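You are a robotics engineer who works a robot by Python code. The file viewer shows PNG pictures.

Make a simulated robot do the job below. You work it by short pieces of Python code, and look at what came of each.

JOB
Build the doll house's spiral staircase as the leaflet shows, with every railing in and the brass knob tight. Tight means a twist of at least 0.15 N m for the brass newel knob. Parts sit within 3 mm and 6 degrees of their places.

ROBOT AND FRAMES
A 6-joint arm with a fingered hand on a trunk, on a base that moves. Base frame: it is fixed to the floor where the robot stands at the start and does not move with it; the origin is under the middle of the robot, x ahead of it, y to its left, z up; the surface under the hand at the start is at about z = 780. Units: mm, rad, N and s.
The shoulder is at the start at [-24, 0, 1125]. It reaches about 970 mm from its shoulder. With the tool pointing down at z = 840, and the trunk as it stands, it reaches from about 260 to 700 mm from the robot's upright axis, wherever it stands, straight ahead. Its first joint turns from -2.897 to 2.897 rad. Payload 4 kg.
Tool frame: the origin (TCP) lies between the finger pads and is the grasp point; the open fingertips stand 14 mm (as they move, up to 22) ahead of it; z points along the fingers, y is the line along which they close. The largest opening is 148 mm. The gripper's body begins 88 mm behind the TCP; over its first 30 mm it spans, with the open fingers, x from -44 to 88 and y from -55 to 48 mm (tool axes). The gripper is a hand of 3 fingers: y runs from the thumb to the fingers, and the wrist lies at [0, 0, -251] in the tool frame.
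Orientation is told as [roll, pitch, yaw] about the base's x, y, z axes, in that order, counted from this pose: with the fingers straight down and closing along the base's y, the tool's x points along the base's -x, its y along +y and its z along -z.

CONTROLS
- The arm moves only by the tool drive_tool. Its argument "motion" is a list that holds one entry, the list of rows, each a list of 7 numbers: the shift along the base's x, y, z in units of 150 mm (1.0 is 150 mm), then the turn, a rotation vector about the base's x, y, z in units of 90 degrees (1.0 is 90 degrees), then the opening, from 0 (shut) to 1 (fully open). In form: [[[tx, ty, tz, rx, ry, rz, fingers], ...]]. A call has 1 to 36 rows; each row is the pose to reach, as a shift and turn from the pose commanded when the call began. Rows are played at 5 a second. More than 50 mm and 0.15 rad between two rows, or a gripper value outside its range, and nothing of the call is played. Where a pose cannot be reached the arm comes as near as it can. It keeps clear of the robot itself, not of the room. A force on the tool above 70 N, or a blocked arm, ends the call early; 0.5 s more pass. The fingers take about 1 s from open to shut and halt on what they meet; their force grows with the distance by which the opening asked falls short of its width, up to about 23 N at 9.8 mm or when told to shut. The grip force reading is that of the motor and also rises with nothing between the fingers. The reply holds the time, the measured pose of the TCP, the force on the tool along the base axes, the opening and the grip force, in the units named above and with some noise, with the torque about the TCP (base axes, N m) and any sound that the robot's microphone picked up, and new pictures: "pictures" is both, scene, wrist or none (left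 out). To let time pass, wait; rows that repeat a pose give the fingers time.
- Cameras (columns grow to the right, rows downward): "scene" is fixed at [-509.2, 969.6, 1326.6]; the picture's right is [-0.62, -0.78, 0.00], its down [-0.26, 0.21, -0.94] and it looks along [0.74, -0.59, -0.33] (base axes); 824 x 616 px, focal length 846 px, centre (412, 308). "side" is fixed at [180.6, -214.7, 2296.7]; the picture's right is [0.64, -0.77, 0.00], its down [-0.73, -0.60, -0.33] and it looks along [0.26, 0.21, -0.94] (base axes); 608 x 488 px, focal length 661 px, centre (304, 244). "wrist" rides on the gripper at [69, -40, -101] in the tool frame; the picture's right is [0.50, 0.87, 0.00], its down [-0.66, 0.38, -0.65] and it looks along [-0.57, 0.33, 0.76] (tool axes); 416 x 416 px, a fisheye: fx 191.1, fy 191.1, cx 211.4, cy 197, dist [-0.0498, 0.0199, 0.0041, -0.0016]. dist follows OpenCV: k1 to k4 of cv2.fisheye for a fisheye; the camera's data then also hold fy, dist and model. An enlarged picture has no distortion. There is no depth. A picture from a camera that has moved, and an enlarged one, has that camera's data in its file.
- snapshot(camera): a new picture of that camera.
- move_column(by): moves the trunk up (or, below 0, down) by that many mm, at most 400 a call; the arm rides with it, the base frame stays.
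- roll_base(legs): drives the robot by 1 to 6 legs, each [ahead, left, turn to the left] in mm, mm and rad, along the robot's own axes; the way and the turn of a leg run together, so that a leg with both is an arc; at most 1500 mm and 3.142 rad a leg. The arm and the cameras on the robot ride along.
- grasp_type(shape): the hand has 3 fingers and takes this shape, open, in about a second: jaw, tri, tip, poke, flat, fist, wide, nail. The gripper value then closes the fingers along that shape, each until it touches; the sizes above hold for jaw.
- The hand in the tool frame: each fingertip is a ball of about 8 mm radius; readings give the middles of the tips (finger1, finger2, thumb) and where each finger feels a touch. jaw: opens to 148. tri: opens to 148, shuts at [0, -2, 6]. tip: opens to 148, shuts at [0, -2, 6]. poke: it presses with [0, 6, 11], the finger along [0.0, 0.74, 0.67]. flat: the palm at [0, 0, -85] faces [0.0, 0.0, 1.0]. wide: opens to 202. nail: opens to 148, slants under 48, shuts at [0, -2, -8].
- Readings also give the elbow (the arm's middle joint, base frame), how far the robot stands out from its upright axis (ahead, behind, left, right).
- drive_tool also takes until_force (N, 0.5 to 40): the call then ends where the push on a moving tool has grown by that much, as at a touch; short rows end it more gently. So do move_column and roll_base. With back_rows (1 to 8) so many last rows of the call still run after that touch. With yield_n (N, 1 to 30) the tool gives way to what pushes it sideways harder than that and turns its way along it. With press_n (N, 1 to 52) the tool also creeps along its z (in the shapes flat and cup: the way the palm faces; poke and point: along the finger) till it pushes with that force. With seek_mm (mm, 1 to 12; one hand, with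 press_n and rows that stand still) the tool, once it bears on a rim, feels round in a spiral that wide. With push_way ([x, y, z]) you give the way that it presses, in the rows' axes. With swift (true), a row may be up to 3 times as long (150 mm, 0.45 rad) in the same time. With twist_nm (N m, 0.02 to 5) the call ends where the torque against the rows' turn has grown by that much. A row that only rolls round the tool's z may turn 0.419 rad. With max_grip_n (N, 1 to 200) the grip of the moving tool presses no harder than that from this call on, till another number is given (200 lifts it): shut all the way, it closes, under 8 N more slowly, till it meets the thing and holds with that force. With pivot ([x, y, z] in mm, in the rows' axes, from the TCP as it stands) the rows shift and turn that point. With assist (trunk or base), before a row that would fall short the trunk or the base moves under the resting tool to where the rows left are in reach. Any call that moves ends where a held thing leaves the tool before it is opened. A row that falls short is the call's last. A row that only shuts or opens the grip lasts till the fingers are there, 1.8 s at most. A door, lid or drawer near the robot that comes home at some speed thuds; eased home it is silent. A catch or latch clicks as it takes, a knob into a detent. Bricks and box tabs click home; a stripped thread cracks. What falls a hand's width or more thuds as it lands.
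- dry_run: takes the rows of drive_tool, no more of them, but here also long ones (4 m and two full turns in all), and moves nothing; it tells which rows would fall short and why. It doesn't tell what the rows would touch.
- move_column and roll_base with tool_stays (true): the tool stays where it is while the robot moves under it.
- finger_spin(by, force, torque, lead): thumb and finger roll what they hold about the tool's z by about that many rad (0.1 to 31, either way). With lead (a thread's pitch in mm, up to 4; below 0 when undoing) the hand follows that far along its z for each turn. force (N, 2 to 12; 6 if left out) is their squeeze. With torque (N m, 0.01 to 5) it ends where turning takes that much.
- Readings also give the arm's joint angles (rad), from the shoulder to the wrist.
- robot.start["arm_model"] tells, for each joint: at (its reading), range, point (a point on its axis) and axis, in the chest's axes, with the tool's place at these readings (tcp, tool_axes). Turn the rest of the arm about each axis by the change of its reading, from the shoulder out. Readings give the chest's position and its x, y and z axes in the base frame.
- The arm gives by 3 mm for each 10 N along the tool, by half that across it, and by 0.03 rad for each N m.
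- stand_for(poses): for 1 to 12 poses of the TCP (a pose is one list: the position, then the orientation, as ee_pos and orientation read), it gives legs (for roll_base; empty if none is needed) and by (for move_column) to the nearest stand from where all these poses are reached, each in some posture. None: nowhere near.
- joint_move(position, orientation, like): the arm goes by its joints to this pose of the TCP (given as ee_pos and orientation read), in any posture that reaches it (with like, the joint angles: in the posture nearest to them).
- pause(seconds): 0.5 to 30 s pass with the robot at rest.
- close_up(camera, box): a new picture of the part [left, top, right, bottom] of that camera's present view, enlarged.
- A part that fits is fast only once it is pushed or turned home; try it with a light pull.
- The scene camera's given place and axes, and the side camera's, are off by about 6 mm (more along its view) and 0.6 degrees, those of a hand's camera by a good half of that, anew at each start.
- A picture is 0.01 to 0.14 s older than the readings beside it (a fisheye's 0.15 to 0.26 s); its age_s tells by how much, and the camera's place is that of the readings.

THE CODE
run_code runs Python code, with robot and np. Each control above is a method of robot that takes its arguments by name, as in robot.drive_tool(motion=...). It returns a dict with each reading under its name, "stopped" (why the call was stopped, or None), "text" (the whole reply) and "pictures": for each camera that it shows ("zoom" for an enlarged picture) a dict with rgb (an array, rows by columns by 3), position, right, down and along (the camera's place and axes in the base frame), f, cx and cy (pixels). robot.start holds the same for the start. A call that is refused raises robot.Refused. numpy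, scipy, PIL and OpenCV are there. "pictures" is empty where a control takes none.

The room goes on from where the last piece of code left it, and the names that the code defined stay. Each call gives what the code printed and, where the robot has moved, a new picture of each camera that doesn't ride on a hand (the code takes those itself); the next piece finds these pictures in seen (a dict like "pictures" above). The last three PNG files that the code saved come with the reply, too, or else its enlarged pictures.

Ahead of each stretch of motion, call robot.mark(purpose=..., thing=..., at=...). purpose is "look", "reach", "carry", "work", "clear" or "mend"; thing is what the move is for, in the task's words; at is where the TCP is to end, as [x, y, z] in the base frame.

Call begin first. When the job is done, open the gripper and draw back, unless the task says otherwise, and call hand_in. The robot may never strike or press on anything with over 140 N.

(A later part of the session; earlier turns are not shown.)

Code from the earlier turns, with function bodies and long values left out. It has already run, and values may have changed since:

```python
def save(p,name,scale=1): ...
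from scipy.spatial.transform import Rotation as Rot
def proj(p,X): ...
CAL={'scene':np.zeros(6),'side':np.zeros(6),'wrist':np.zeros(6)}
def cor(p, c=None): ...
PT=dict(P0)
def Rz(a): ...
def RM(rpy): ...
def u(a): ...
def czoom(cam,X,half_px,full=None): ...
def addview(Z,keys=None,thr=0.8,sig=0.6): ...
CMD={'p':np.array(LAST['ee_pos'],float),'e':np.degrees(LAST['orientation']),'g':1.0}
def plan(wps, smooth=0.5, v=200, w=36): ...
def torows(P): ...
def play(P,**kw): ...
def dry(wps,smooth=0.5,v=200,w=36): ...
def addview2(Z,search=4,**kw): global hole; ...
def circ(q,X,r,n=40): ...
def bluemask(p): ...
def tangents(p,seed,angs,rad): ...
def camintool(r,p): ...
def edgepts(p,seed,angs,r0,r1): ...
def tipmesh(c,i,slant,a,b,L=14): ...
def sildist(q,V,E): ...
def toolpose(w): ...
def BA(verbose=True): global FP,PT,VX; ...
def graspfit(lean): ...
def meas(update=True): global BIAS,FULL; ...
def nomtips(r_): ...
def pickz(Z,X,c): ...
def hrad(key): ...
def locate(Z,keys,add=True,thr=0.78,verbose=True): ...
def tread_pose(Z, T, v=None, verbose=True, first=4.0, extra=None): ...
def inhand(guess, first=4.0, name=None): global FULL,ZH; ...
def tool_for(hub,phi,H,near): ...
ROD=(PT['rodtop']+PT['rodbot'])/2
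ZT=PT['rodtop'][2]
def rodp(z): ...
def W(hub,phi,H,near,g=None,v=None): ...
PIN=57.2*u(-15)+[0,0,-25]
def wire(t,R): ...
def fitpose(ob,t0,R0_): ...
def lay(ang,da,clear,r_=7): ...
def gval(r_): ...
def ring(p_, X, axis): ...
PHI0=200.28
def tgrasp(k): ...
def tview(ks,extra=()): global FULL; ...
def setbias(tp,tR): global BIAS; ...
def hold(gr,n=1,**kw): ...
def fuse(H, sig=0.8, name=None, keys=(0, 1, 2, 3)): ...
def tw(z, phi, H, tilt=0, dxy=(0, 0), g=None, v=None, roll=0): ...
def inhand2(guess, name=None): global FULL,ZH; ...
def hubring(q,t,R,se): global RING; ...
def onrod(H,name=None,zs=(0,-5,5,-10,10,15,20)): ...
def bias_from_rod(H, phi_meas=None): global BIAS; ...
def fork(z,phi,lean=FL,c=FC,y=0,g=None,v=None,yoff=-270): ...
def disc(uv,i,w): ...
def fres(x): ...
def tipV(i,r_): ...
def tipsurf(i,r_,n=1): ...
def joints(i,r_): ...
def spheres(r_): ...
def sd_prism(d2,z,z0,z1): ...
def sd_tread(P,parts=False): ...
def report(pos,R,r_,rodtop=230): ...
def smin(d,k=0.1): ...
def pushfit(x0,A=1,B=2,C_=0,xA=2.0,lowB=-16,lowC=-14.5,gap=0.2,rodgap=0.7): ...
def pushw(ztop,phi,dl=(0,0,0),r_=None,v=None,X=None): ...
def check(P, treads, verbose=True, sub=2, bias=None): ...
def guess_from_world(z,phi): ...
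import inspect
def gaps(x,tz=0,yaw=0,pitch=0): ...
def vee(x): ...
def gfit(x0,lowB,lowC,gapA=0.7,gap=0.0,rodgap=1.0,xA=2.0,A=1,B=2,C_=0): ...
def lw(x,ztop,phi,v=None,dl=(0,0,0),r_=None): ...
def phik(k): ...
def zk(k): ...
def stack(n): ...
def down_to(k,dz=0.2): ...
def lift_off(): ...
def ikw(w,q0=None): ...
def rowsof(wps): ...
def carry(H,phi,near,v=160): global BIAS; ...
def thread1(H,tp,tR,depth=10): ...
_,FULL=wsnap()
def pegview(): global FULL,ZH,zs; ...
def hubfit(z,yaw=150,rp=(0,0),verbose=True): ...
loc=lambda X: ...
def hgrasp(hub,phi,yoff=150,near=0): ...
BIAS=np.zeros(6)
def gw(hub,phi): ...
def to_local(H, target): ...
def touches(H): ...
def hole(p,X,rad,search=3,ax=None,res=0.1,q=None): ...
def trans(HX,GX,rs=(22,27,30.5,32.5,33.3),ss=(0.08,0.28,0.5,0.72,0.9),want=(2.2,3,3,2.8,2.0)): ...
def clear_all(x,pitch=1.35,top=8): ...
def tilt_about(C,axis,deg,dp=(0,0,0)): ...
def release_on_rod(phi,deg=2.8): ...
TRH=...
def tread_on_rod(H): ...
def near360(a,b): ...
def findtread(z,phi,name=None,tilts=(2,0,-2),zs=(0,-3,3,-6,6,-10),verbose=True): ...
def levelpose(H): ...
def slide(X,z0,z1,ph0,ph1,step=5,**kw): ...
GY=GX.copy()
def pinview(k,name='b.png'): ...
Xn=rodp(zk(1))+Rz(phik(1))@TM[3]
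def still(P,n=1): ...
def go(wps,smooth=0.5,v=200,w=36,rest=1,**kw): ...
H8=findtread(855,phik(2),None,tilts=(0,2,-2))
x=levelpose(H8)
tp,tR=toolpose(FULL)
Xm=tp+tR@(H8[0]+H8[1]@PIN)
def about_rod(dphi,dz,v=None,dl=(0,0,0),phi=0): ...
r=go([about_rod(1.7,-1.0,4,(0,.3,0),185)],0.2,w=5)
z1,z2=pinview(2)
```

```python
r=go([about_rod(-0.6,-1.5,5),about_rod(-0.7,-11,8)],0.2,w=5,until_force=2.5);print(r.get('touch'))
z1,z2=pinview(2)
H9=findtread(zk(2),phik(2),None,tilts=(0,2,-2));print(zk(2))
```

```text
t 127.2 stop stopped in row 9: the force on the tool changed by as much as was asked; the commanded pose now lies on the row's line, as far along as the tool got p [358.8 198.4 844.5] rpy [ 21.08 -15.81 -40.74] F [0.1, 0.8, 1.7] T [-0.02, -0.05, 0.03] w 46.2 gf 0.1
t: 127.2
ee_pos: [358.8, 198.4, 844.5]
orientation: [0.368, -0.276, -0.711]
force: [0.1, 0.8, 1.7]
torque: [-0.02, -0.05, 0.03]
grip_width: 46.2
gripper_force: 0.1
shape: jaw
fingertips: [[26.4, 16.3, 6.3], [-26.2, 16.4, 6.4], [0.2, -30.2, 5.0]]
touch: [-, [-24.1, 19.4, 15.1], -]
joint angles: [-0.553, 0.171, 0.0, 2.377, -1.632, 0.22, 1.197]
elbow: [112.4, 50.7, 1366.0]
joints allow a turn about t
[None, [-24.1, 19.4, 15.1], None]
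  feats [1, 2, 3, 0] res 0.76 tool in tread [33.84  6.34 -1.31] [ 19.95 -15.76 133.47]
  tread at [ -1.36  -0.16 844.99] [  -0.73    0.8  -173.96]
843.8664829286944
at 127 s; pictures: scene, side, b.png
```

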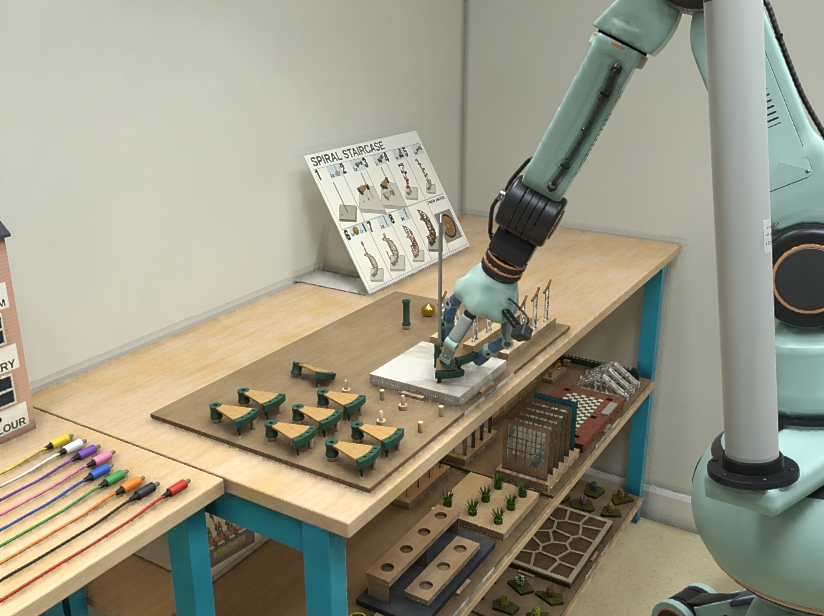

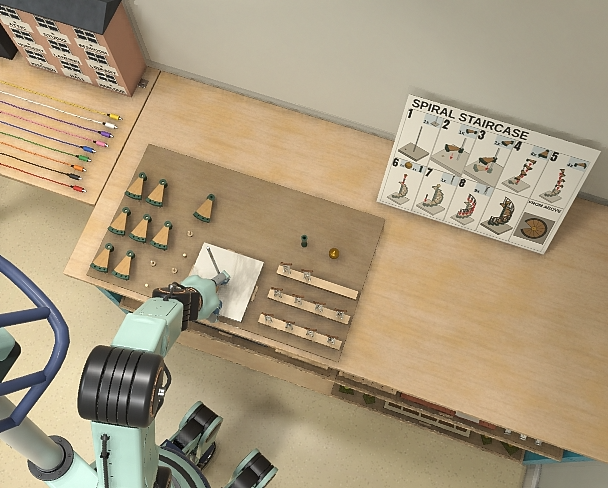

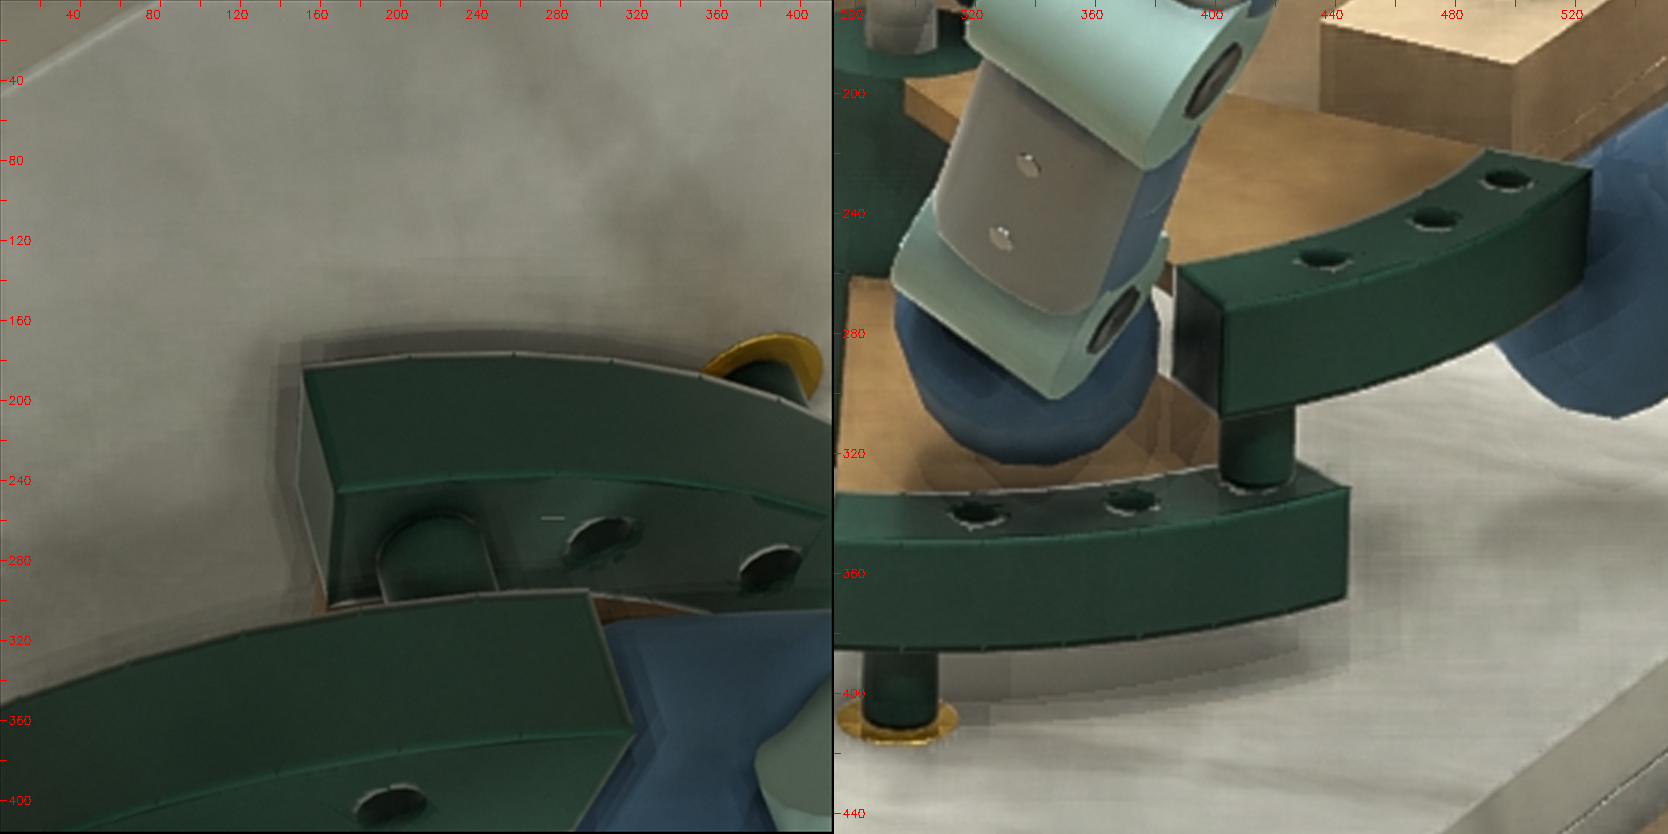

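```python
GONE={9,5,8};HZ=-5.8
def retreat(k,X=None,sg=1):
    X=GY if X is None else X
    return [lw(X,zk(k)+1.5,phik(k),15,(0,0.6*sg,0),34.8),lw(X,zk(k)+18,phik(k),70,(0,1.5*sg,0),34.8),lw(X,zk(k)+36,phik(k),140,(22,4*sg,0),34.8)]
def hover_h(idx,yoff=151.5,near=0):
    ph,eh=hgrasp(PT[('t',idx,0)],PHI0,yoff,near);return ph,eh
zt,ph_=tread_on_rod(H9)
wr=retreat(2);ph,eh=hover_h(4)
P1=plan(wr,0.3);check(P1,stack(2))
def virt(P):
    c=dict(CMD);CMD.update(p=P[-1][:3].copy(),e=P[-1][3:6].copy(),g=P[-1][6]);return c
c=virt(P1);b=BIAS.copy();BIAS=np.zeros(6)
wps=[(np.array([305,235,890.]),np.array([12,-8,-32.]),gval(28)),(np.array([340,330,880.]),np.array([2,-1,-15.]),gval(22)),(ph+[-4,-4,44],eh,gval(20.5)),(ph+[0,0,26],eh,gval(20.5),90)]
P2=plan(wps,0.5,w=40);check(P2,stack(2));CMD.update(c);BIAS=b
```

```text
bias [ 1.2   0.2  -0.69 -0.01  0.03 -0.06]
  rod [ 1.6  2.5  3.7  7.1 13. ]
  tread [-0.3  1.2  2.7  8.7 16.5]
  base min 11.5
  rod [ 14.1  14.2  19.4  31.8  53.1  65.2  81.1  97.1 115.6 127.2 131. ]
  tread [21.4 26.  31.5 35.1 40.9 54.  74.  98.  99.  99.  99. ]
  base min 12.5
at 127 s; pictures: none, as the robot has not moved
```

```python
robot.mark(purpose='clear',thing='second tread',at=wr[-1][0].tolist())
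play(P1);BIAS=np.zeros(6)
robot.mark(purpose='reach',thing='third tread',at=ph.tolist())
play(still(P2))
H0=inhand(gw(PT[('t',4,0)],PHI0),name='a.png')
save(czoom('scene',rodp(835)+30*u(170),69),'b.png')
```

```text
t 128.7 stop None p [337.9 193.7 877.7] rpy [ 21.08 -15.3  -41.83] F [-0.8, -0.2, 0.2] T [-0.01, 0.01, -0.05] w 52.6 gf 0.1
  err [ 0.65  0.54 -1.35] [-0.05  0.39 -0.01] q [-0.59, 0.044, 0.0, 2.419, -1.244, 0.255, 0.848]
t 131.1 stop None p [415.4 404.1 833.3] rpy [ 0.    0.17 -8.37] F [-0.4, 0.2, -1.1] T [0.03, 0.02, -0.02] w 23.2 gf 0.0
  err [-0.1   1.38 -1.85] [ 0.    0.17 -0.15] q [-0.747, 0.691, 0.0, 1.347, -0.155, 0.97, -0.597]
  tread holes [(0, 0.94), (1, 0.96), (2, 0.97), (3, 0.95)] res 0.09
  tool in tread [ 0.42 -0.09 18.92] [ -0.61   0.23 151.5 ]
at 131 s; pictures: scene, side, a.png, b.png
```

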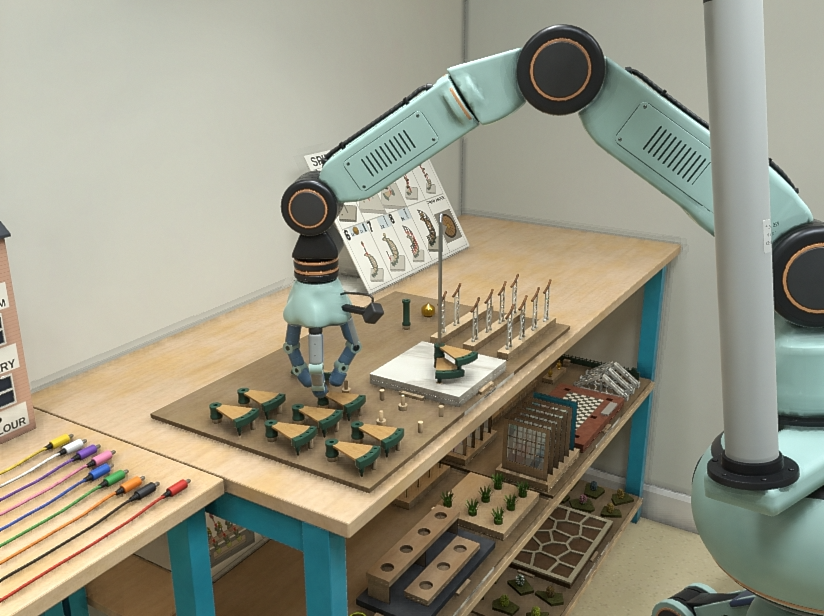

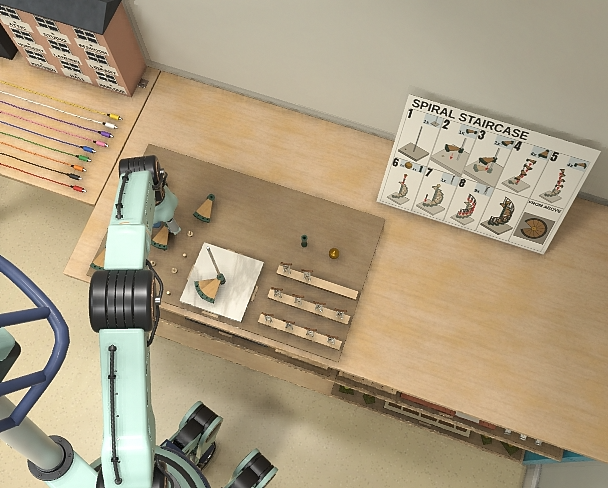

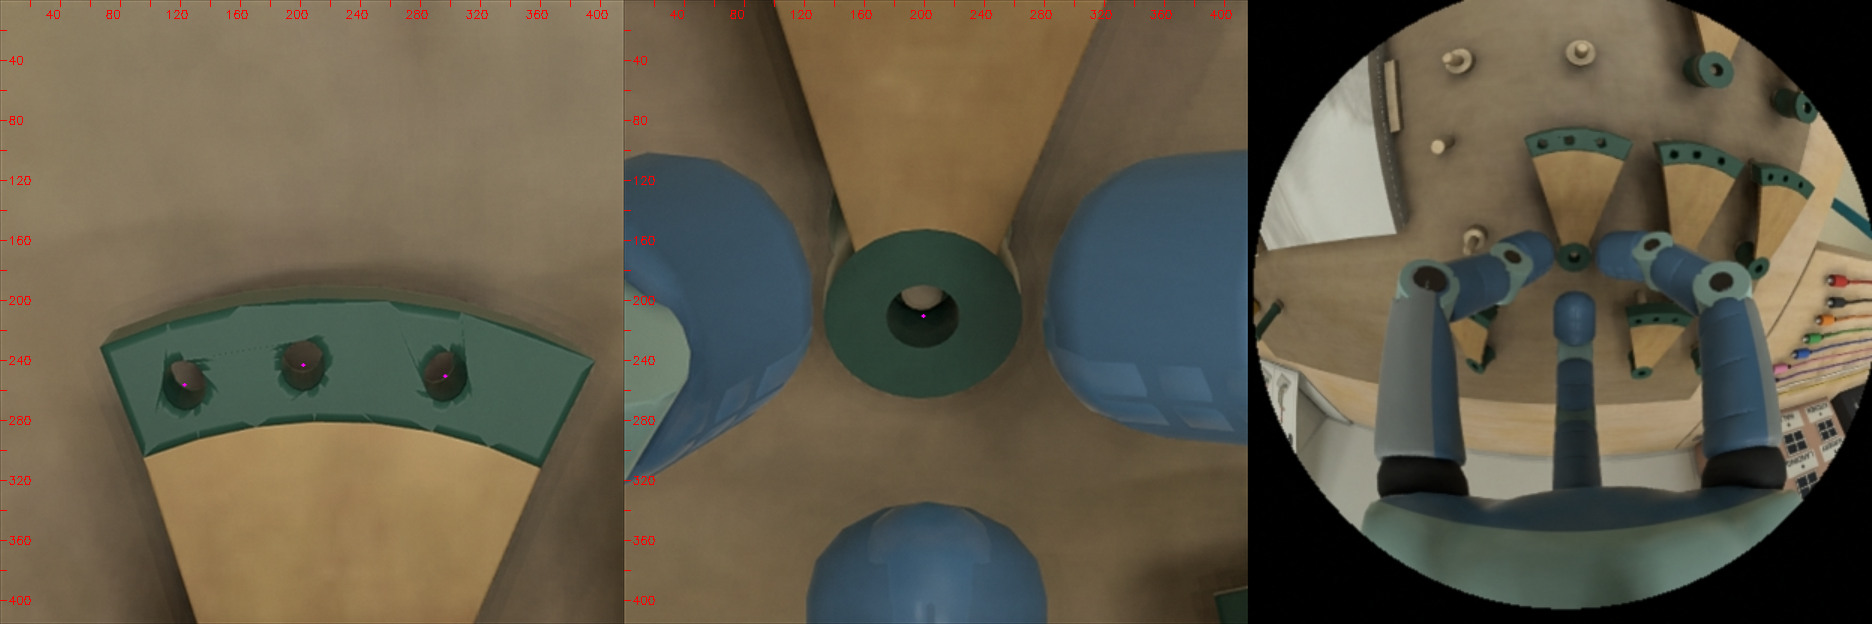

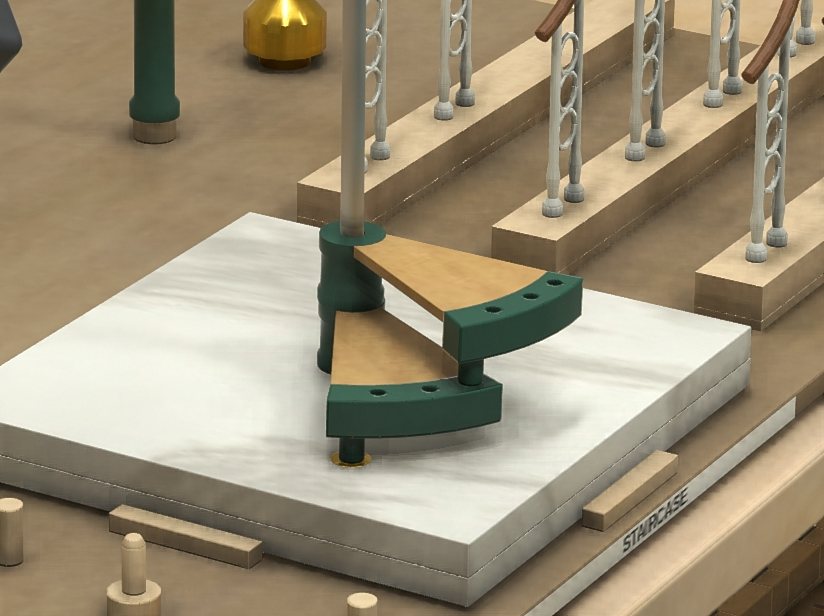

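```python
def pick_hub(H0):
    d=to_local(H0,[0,0,HZ]);k=0 if np.hypot(*d[:2])<0.8 else 0.8
    r=go([(CMD['p']+d*[k,k,1],None,None,45)],0.3)
    H=inhand((np.array([0,0,HZ]),H0[1]));x=-H[1].T@H[0]
    if np.hypot(*x[:2])>1.8 or abs(x[2]-HZ)>1.5: print('off');return H
    hold(0,max_grip_n=10);H=inhand(H,name='a.png');touches(H);return H
H1=pick_hub(H0)
```

```text
t 132.4 stop None p [414.9 403.3 809.6] rpy [ 0.11  0.06 -8.48] F [0.0, -0.2, 0.1] T [0.0, -0.01, 0.02] w 23.2 gf 0.0
  err [-0.6   0.58 -0.83] [ 0.11  0.06 -0.26] q [-0.742, 0.723, 0.0, 1.363, -0.159, 0.925, -0.593]
  tread holes [(0, 0.96), (1, 0.96), (2, 0.96), (3, 0.95)] res 0.3
  tool in tread [-1.22 -1.14 -4.99] [ -0.49   0.06 151.24]
t 133.7 stop None p [415.2 403.1 809.7] rpy [ 0.11  0.06 -8.48] F [0.0, -1.2, 0.6] T [-0.03, -0.01, -0.04] w 12.3 gf 10.2
  err [-0.3   0.38 -0.73] [ 0.11  0.06 -0.26] q [-0.742, 0.721, 0.0, 1.363, -0.159, 0.923, -0.593]
  tread holes [(0, 0.95), (1, 0.96), (2, 0.96), (3, 0.95)] res 0.2
  tool in tread [-0.13 -0.02 -6.5 ] [ -0.46   0.24 150.63]
  tip radii [13.9 13.6 13.8] touch in tread [[4.1, -7.0, -12.6], [-8.7, -0.6, -12.3], [4.8, 8.1, -11.8]]
at 134 s; pictures: scene, side, a.png
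```

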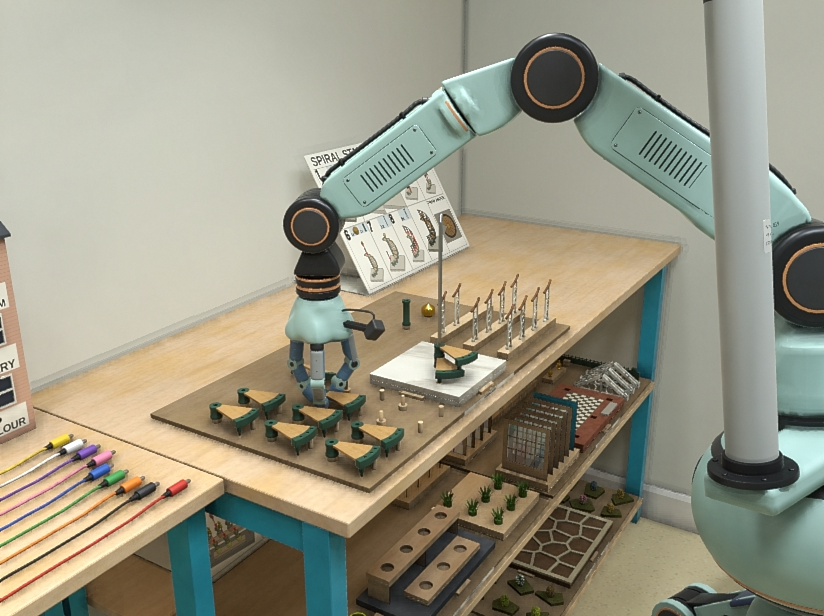

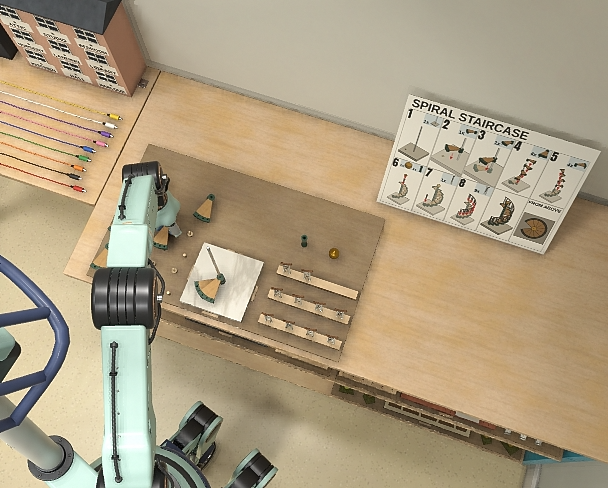

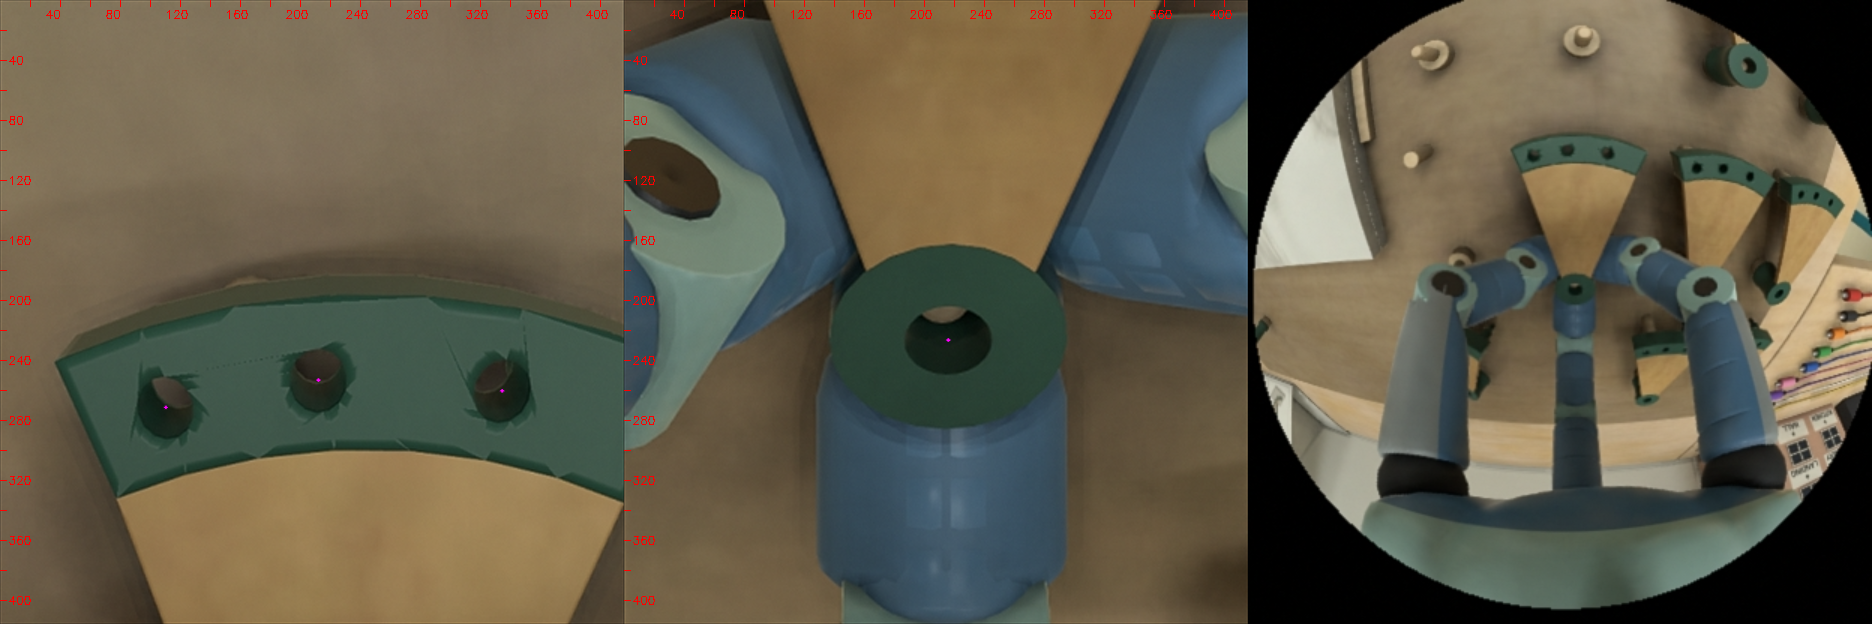

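```python
def Hof(x): R=RM(x[3:6]);return (-R.T@np.array(x[:3],float),R.T)
HH=np.array([-0.1,0.5,-7.3,-1.6,1.4,151.5])
def carry(H,phi,near,v=170,lift=True):
    global BIAS
    BIAS=np.zeros(6)
    w2=W(rodp(ZT+18+6),phi,H,near,0,50);w1=W(rodp(ZT+18+26),phi,H,near,0)
    p=CMD['p'];e=CMD['e'];d=(p-w1[0])*[1,1,0]
    wps=[(p+[0,0,13],e,0,28),(p+[0,0,45],e,0,90)] if lift else []
    wps+=[(w1[0]+d*0.6+[0,0,-45],w1[1]+(e-w1[1])*0.45,0),(w1[0]+d/np.linalg.norm(d)*42+[0,0,2],w1[1],0),w1,w2]
    P=plan(wps,0.5,v=v,w=42)
    c=check(P,[],verbose=False)
    Q=[wire(s[:3]+RM(s[3:6])@H[0],RM(s[3:6])@H[1]) for s in P]
    print(len(P),'hand-rod',c[:,0].round(0)[-8:],'tread-rod',[round(float(np.hypot(np.hypot(*(q-ROD)[:,:2].T),np.maximum(q[:,2]-ZT,0)).min())) for q in Q][-8:])
    return P
k=3
robot.mark(purpose='carry',thing='third tread',at=(rodp(ZT-14)).tolist())
P=carry(Hof(HH),phik(k),7);play(still(P))
H3=inhand(Hof(HH),name='a.png');touches(H3);tp,tR=fuse(H3,name='b.png');setbias(tp,tR);print(BIAS)
```

```text
19 hand-rod [64. 55. 35. 22. 17.  9.  5.  3.] tread-rod [63, 43, 40, 29, 21, 16, 12, 10]
t 137.7 stop None p [ 393.1  208.  1063.6] rpy [-1.66  1.72  6.47] F [0.3, -0.1, -0.2] T [0.01, -0.02, 0.03] w 13.4 gf 9.9
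  err [-0.35 -0.21  0.3 ] [-0.06  0.32 -0.33] q [-0.522, 0.127, 0.0, 1.557, -0.113, 1.332, -1.141]
  tread holes [(0, 0.99), (1, 0.96), (2, 0.97), (3, 0.96)] res 0.67
  tool in tread [-0.39 -0.35 -7.18] [ -1.85   0.55 150.33]
  tip radii [13.2 13.2 13.8] touch in tread [[3.4, -6.9, -12.4], [-7.8, -1.1, -11.8], [4.2, 7.8, -12.8]]
  fuse [('side', 1, 0.96), ('side', 2, 0.96), ('side', 3, 0.96)] x [-0.4   0.33  0.04  0.    0.   -0.05] res 0.3
  hub-rod [-0.07 -0.63] z 1070.05 foot-rod [-0.39 -0.61] tread rpy [  -0.66   -0.78 -143.72]
[-0.45  0.24 -0.43 -0.06  0.16 -0.19]
at 138 s; pictures: scene, side, a.png, b.png
```

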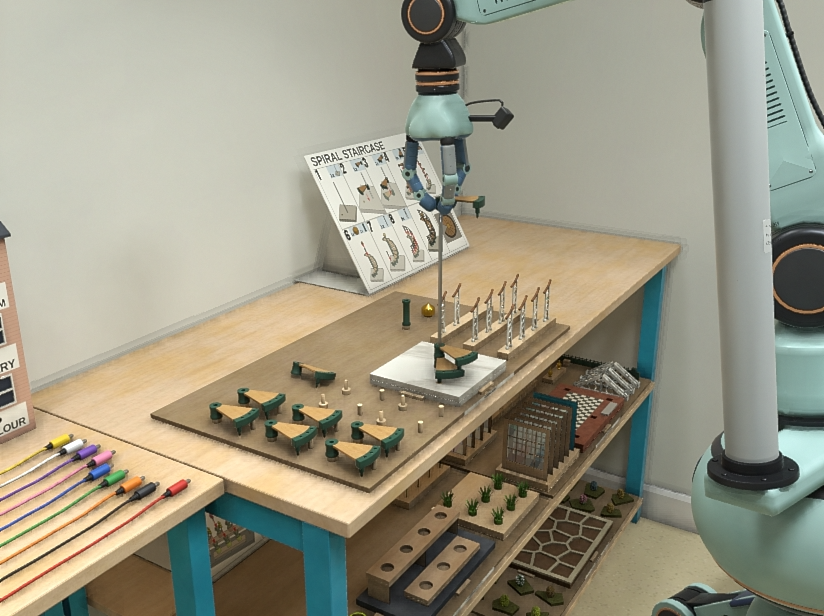

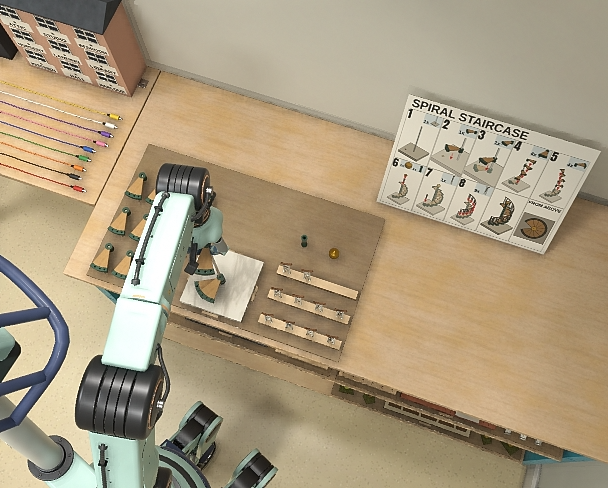

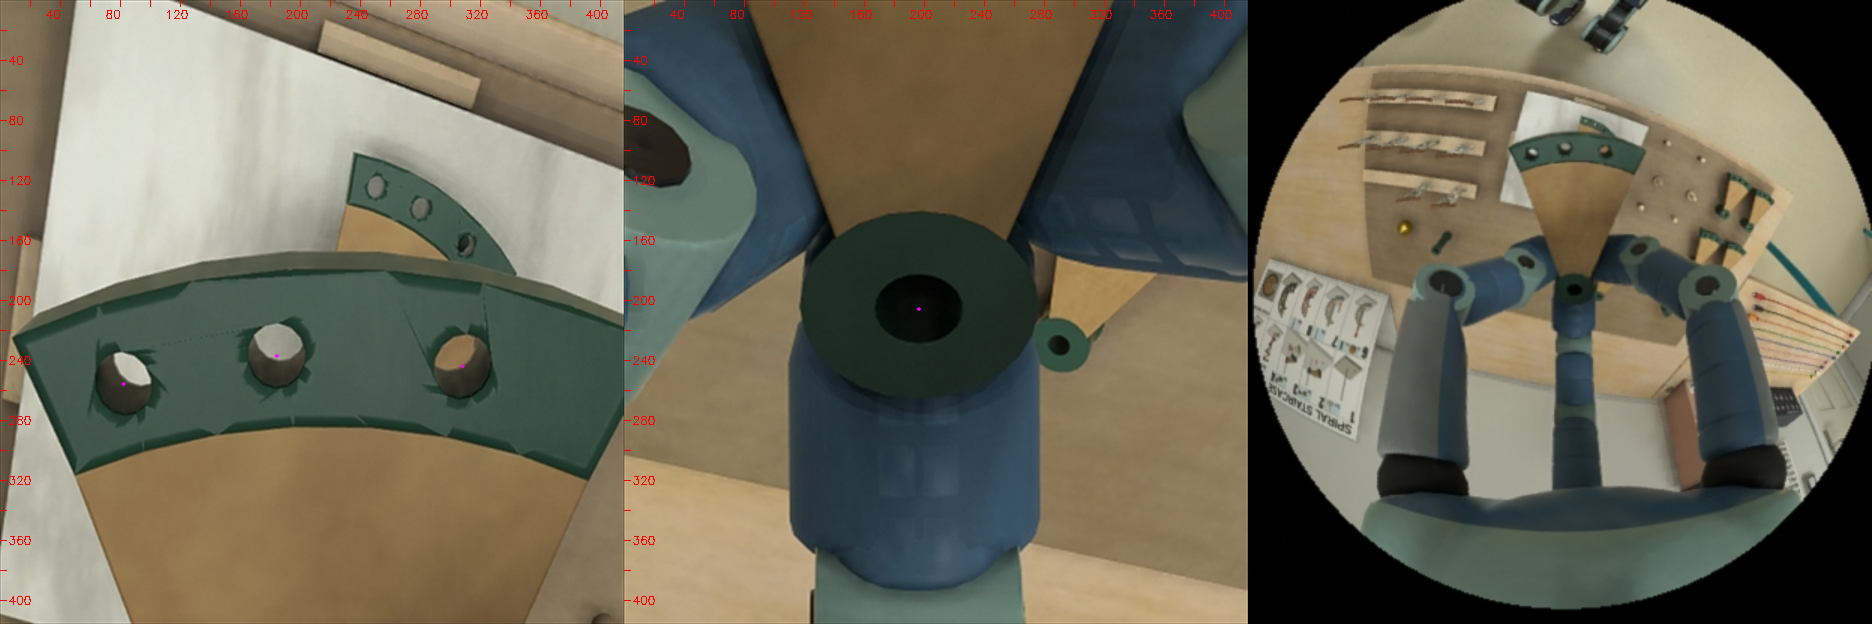

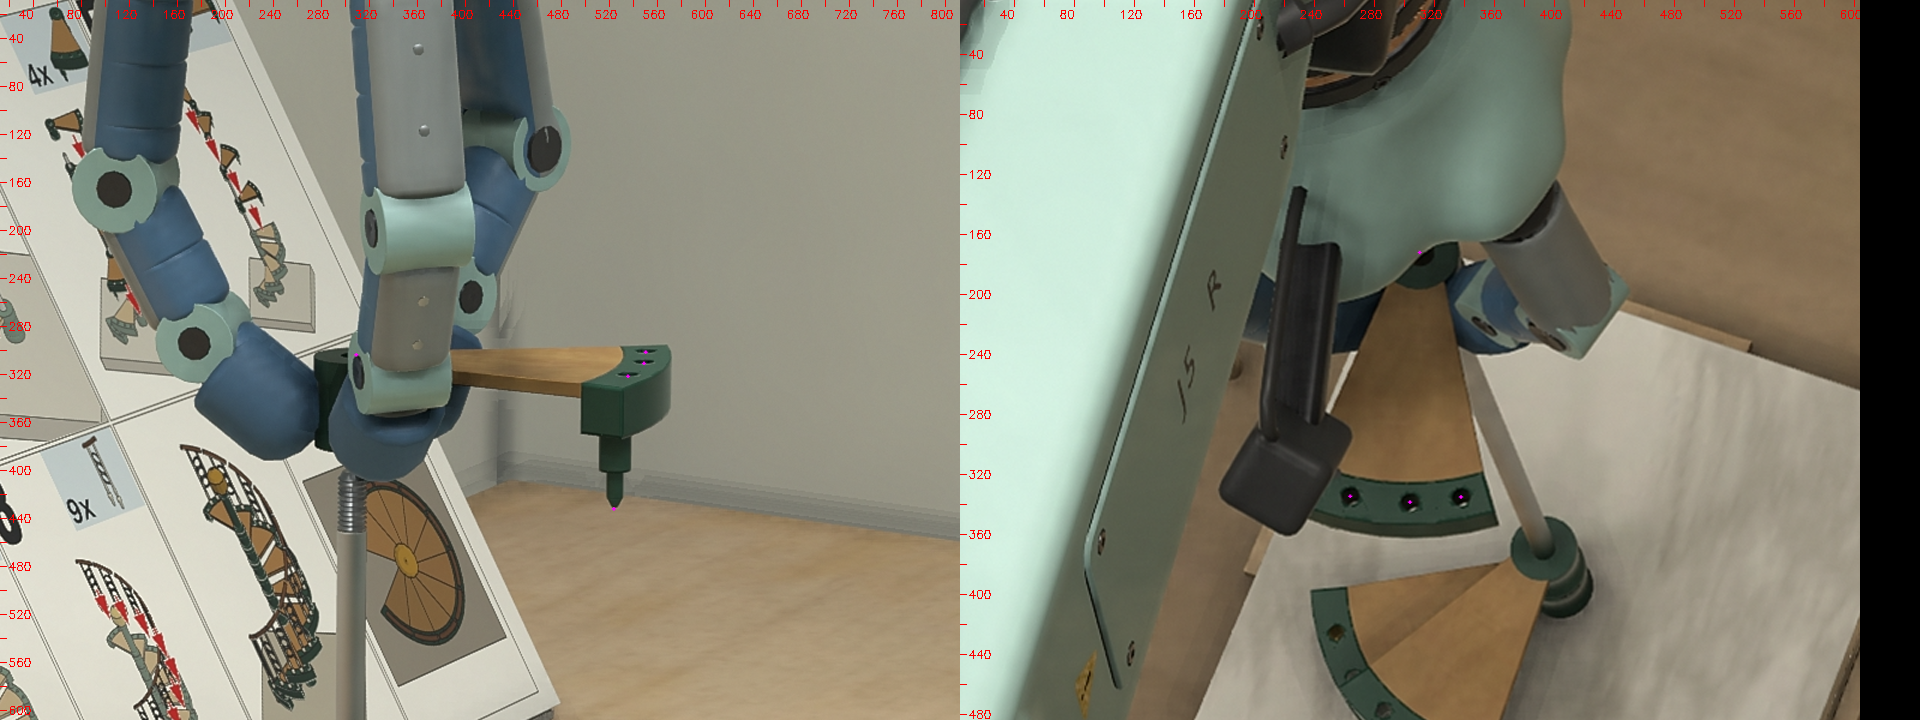

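```python
def thread(H,tp,tR,phi,top=8,gain=0.6,sag=2.6):
    hub=tp+tR@H[0];Rt=tR@H[1];foot=hub-18*Rt[:,2];d=(ROD-foot)*[1,1,0]*gain;h=foot[2]-ZT;p=CMD['p'].copy();e=CMD['e'].copy()
    pit=Rot.from_matrix(Rt).as_euler('xyz',degrees=True)[1]
    p2,e2=tilt_about(p-[0,0,1.5],u(phi+90),sag-pit)
    wps=[(p+d-[0,0,h-2],e,0,15),(p+d-[0,0,h+5],e,0,15),(p+d-[0,0,h+18+top-6],e,0,24),(p2+d-[0,0,h+18+top],e2,0,16)]
    r=go(wps,0.2,until_force=3,rest=0)
    H=inhand2(H,name='a.png');touches(H);tp,tR=toolpose(FULL);print('hub',tp+tR@H[0]-np.r_[ROD[:2],ZT],Rot.from_matrix(tR@H[1]).as_euler('xyz',degrees=True))
    return H
H4=thread(H3,tp,tR,phik(k))
```

```text
t 139.8 stop stopped in row 8: the force on the tool changed by as much as was asked; the commanded pose now lies on the row's line, as far along as the tool got p [ 393.5  208.7 1043.9] rpy [-1.66  1.72  6.47] F [-2.1, 0.1, -0.3] T [0.02, 0.0, -0.02] w 13.4 gf 10.4
t: 139.8
ee_pos: [393.5, 208.7, 1043.9]
orientation: [-0.029, 0.03, 0.113]
force: [-2.1, 0.1, -0.3]
torque: [0.02, 0.0, -0.02]
grip_width: 13.4
gripper_force: 10.4
shape: jaw
fingertips: [[11.7, 6.4, 7.0], [-11.8, 6.0, 4.9], [-0.6, -13.8, 6.3]]
touch: [[6.8, 4.3, 6.5], [-7.9, 3.6, 5.1], [0.3, -7.4, 5.4]]
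joint angles: [-0.517, 0.14, 0.0, 1.595, -0.113, 1.281, -1.14]
elbow: [106.1, 42.7, 1370.5]
jo
  feats [1, 2, 3, 0] res 0.61 tool in tread [-0.27 -0.02 -7.32] [ -1.62   1.16 150.96]
  tip radii [13.3 13.2 13.8] touch in tread [[3.8, -7.0, -13.8], [-8.8, 0.7, -12.7], [3.7, 6.4, -12.5]]
hub [ 0.78 -0.57  4.51] [  -0.17   -0.34 -144.32]
at 140 s; pictures: scene, side, a.png
```

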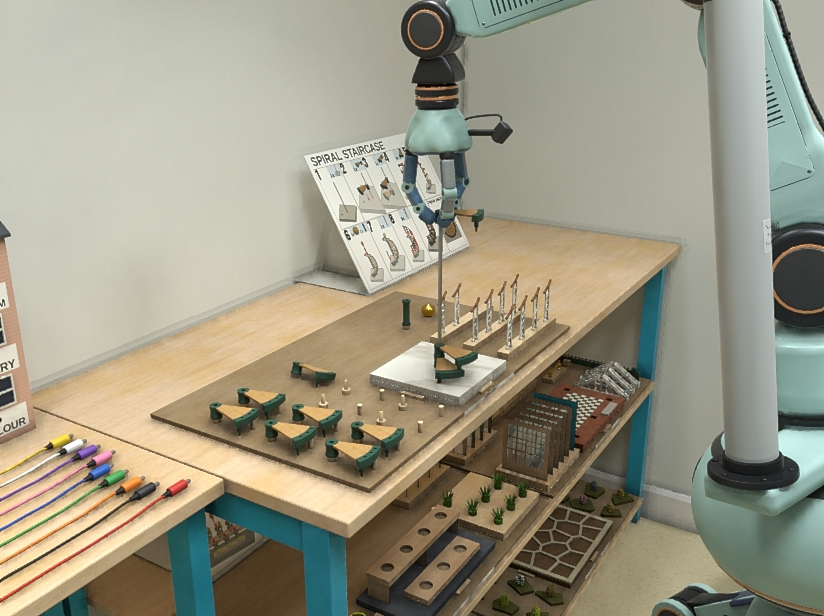

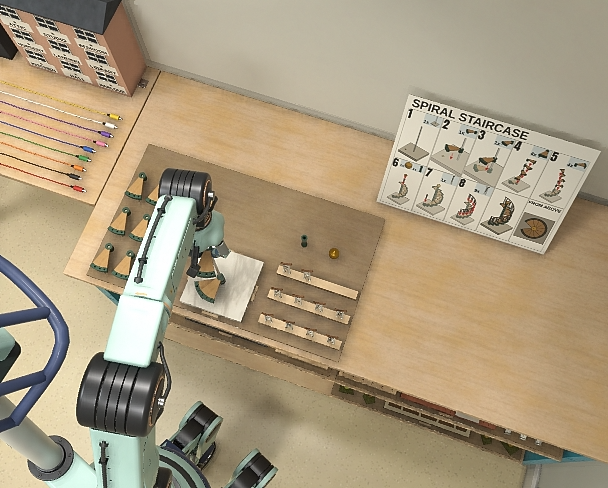

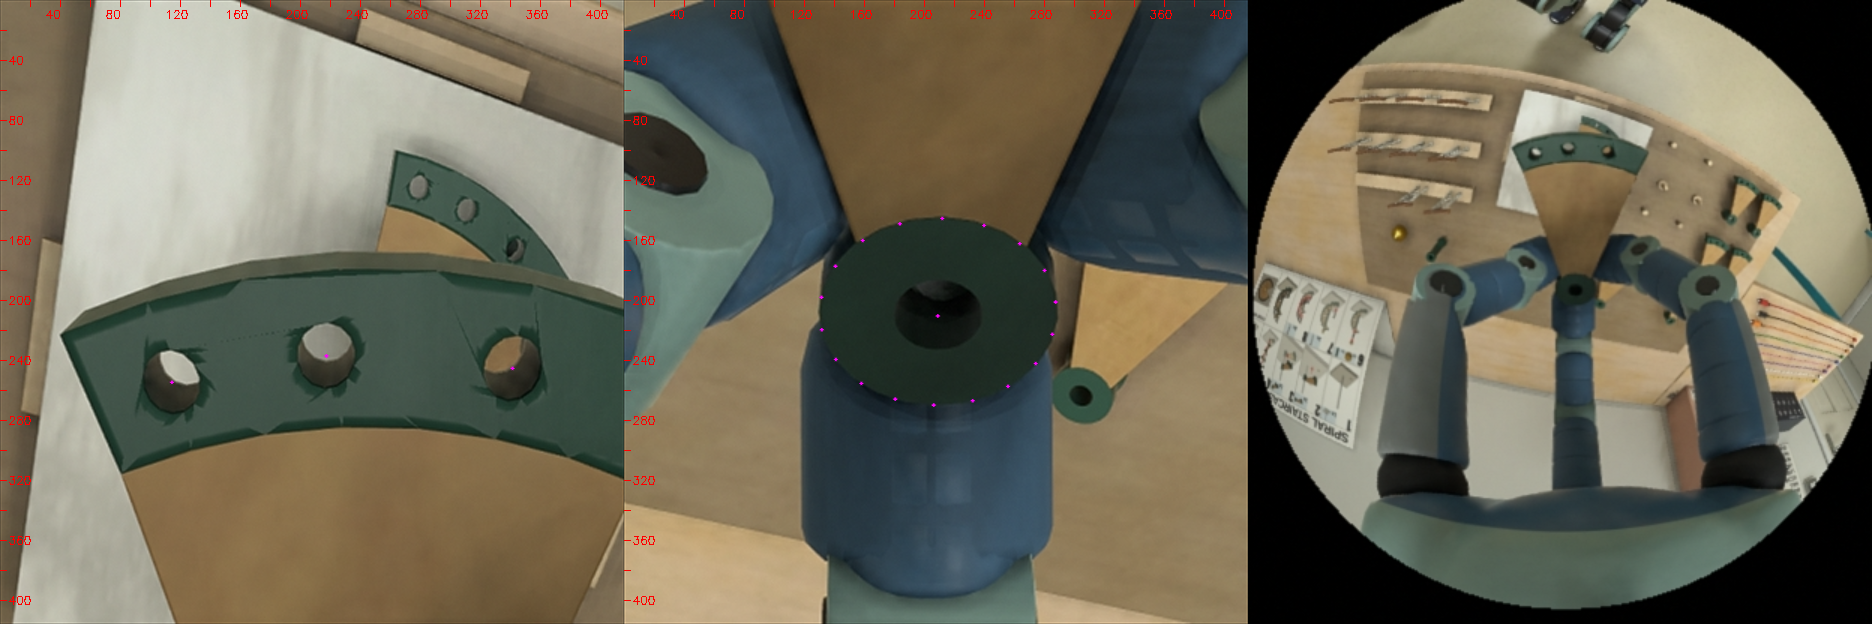

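```python
zt,ph=tread_on_rod(H4);ph=near360(ph,phik(k))
p2,e2=tilt_about(CMD['p']-[0,0,1.5],u(ph+90),2.8);dz=zt-(ZT-8)
go([(CMD['p']+[-0.6,0,-dz+6],CMD['e'],0,22),(p2+[-0.6,0,-dz],e2,0,16)],0.2,until_force=6,rest=0)
H4=inhand2(H4);zt,ph=tread_on_rod(H4);ph=near360(ph,phik(k));print(zt,ph,Rot.from_matrix(toolpose(FULL)[1]@H4[1]).as_euler('xyz',degrees=True))
GY=np.array([33.6,6.1,-0.8,21.0,-15.7,133.0,30.1])
TRH[-1]=np.r_[GY[:6]+[0,0.4,0,0,0,0],33.8]
def to_guide(k,zt,ph,TR=None):
    TR=TRH if TR is None else TR
    robot.mark(purpose='work',thing=NAME[k]+' tread: slide it down the rod and seat its pin',at=lw(GY,zk(k),phik(k))[0].tolist())
    c=np.r_[CMD['p'],CMD['e']]
    P0=np.array([np.r_[c,gval(17.5)],np.r_[c,gval(22)]]);cc=virt(P0)
    P=plan([lw(x,zt-0.6,ph) for x in TR],0.25,v=50,w=30);CMD.update(cc)
    play(still(np.r_[P0,P]))
NAME=dict(zip(range(1,11),'first second third fourth fifth sixth seventh eighth ninth tenth'.split()))
to_guide(k,zt,ph)
H6=findtread(zt-1,ph,'a.png');x=levelpose(H6);print(x,x-GY[:6]);report(-H6[1].T@H6[0],H6[1].T,30.1,8)
```

```text
bias [-0.2   0.04 -0.05  0.02 -0.18  0.16]
t 141.1 stop None p [ 392.7  207.8 1031.8] rpy [-0.34 -0.86  6.59] F [-0.6, 1.0, -0.1] T [0.01, 0.02, -0.03] w 13.4 gf 9.9
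  err [-0.14 -0.86  0.46] [-0.05 -0.13  0.1 ] q [-0.511, 0.113, 0.0, 1.669, -0.11, 1.185, -1.141]
  feats [1, 2, 3, 0] res 0.31 tool in tread [-0.07 -0.06 -7.32] [ -1.19   1.07 151.64]
  bias [ 0.21 -0.04  0.46  0.02 -0.17  0.04]
1039.108594817327 214.8895905552 [   0.14    2.17 -145.11]
t 144.0 stop None p [ 369.7  184.4 1037.5] rpy [ 20.8  -15.99 -12.09] F [0.7, -0.3, -0.3] T [0.01, 0.0, 0.03] w 51.7 gf 0.1
  err [0.68 0.35 0.26] [-0.18 -0.46  0.06] q [-0.377, -0.211, 0.0, 2.122, 0.159, 0.634, -1.162]
  feats [1, 2, 3, 0] res 0.64 tool in tread [31.44  7.64  1.4 ] [ 19.53 -14.71 134.3 ]
  tread at [  -0.01   -0.12 1036.78] [   0.09    1.93 -146.02]
[ 31.78   7.62   0.35  20.9  -16.12 133.93] [-1.82  1.52  1.15 -0.1  -0.42  0.93]
  0 gap -1.29 at [ 41.  -14.5  -1.7] rod 33.44 low -15.1
  1 gap 1.91 at [0.1 9.4 1.7] rod 1.82 low -0.2
  2 gap 1.85 at [53.9 22.  -9.3] rod 54.41 low -22.5
  rod clearance: fingers 18.6 body 89.4
at 144 s; pictures: scene, side, a.png
```

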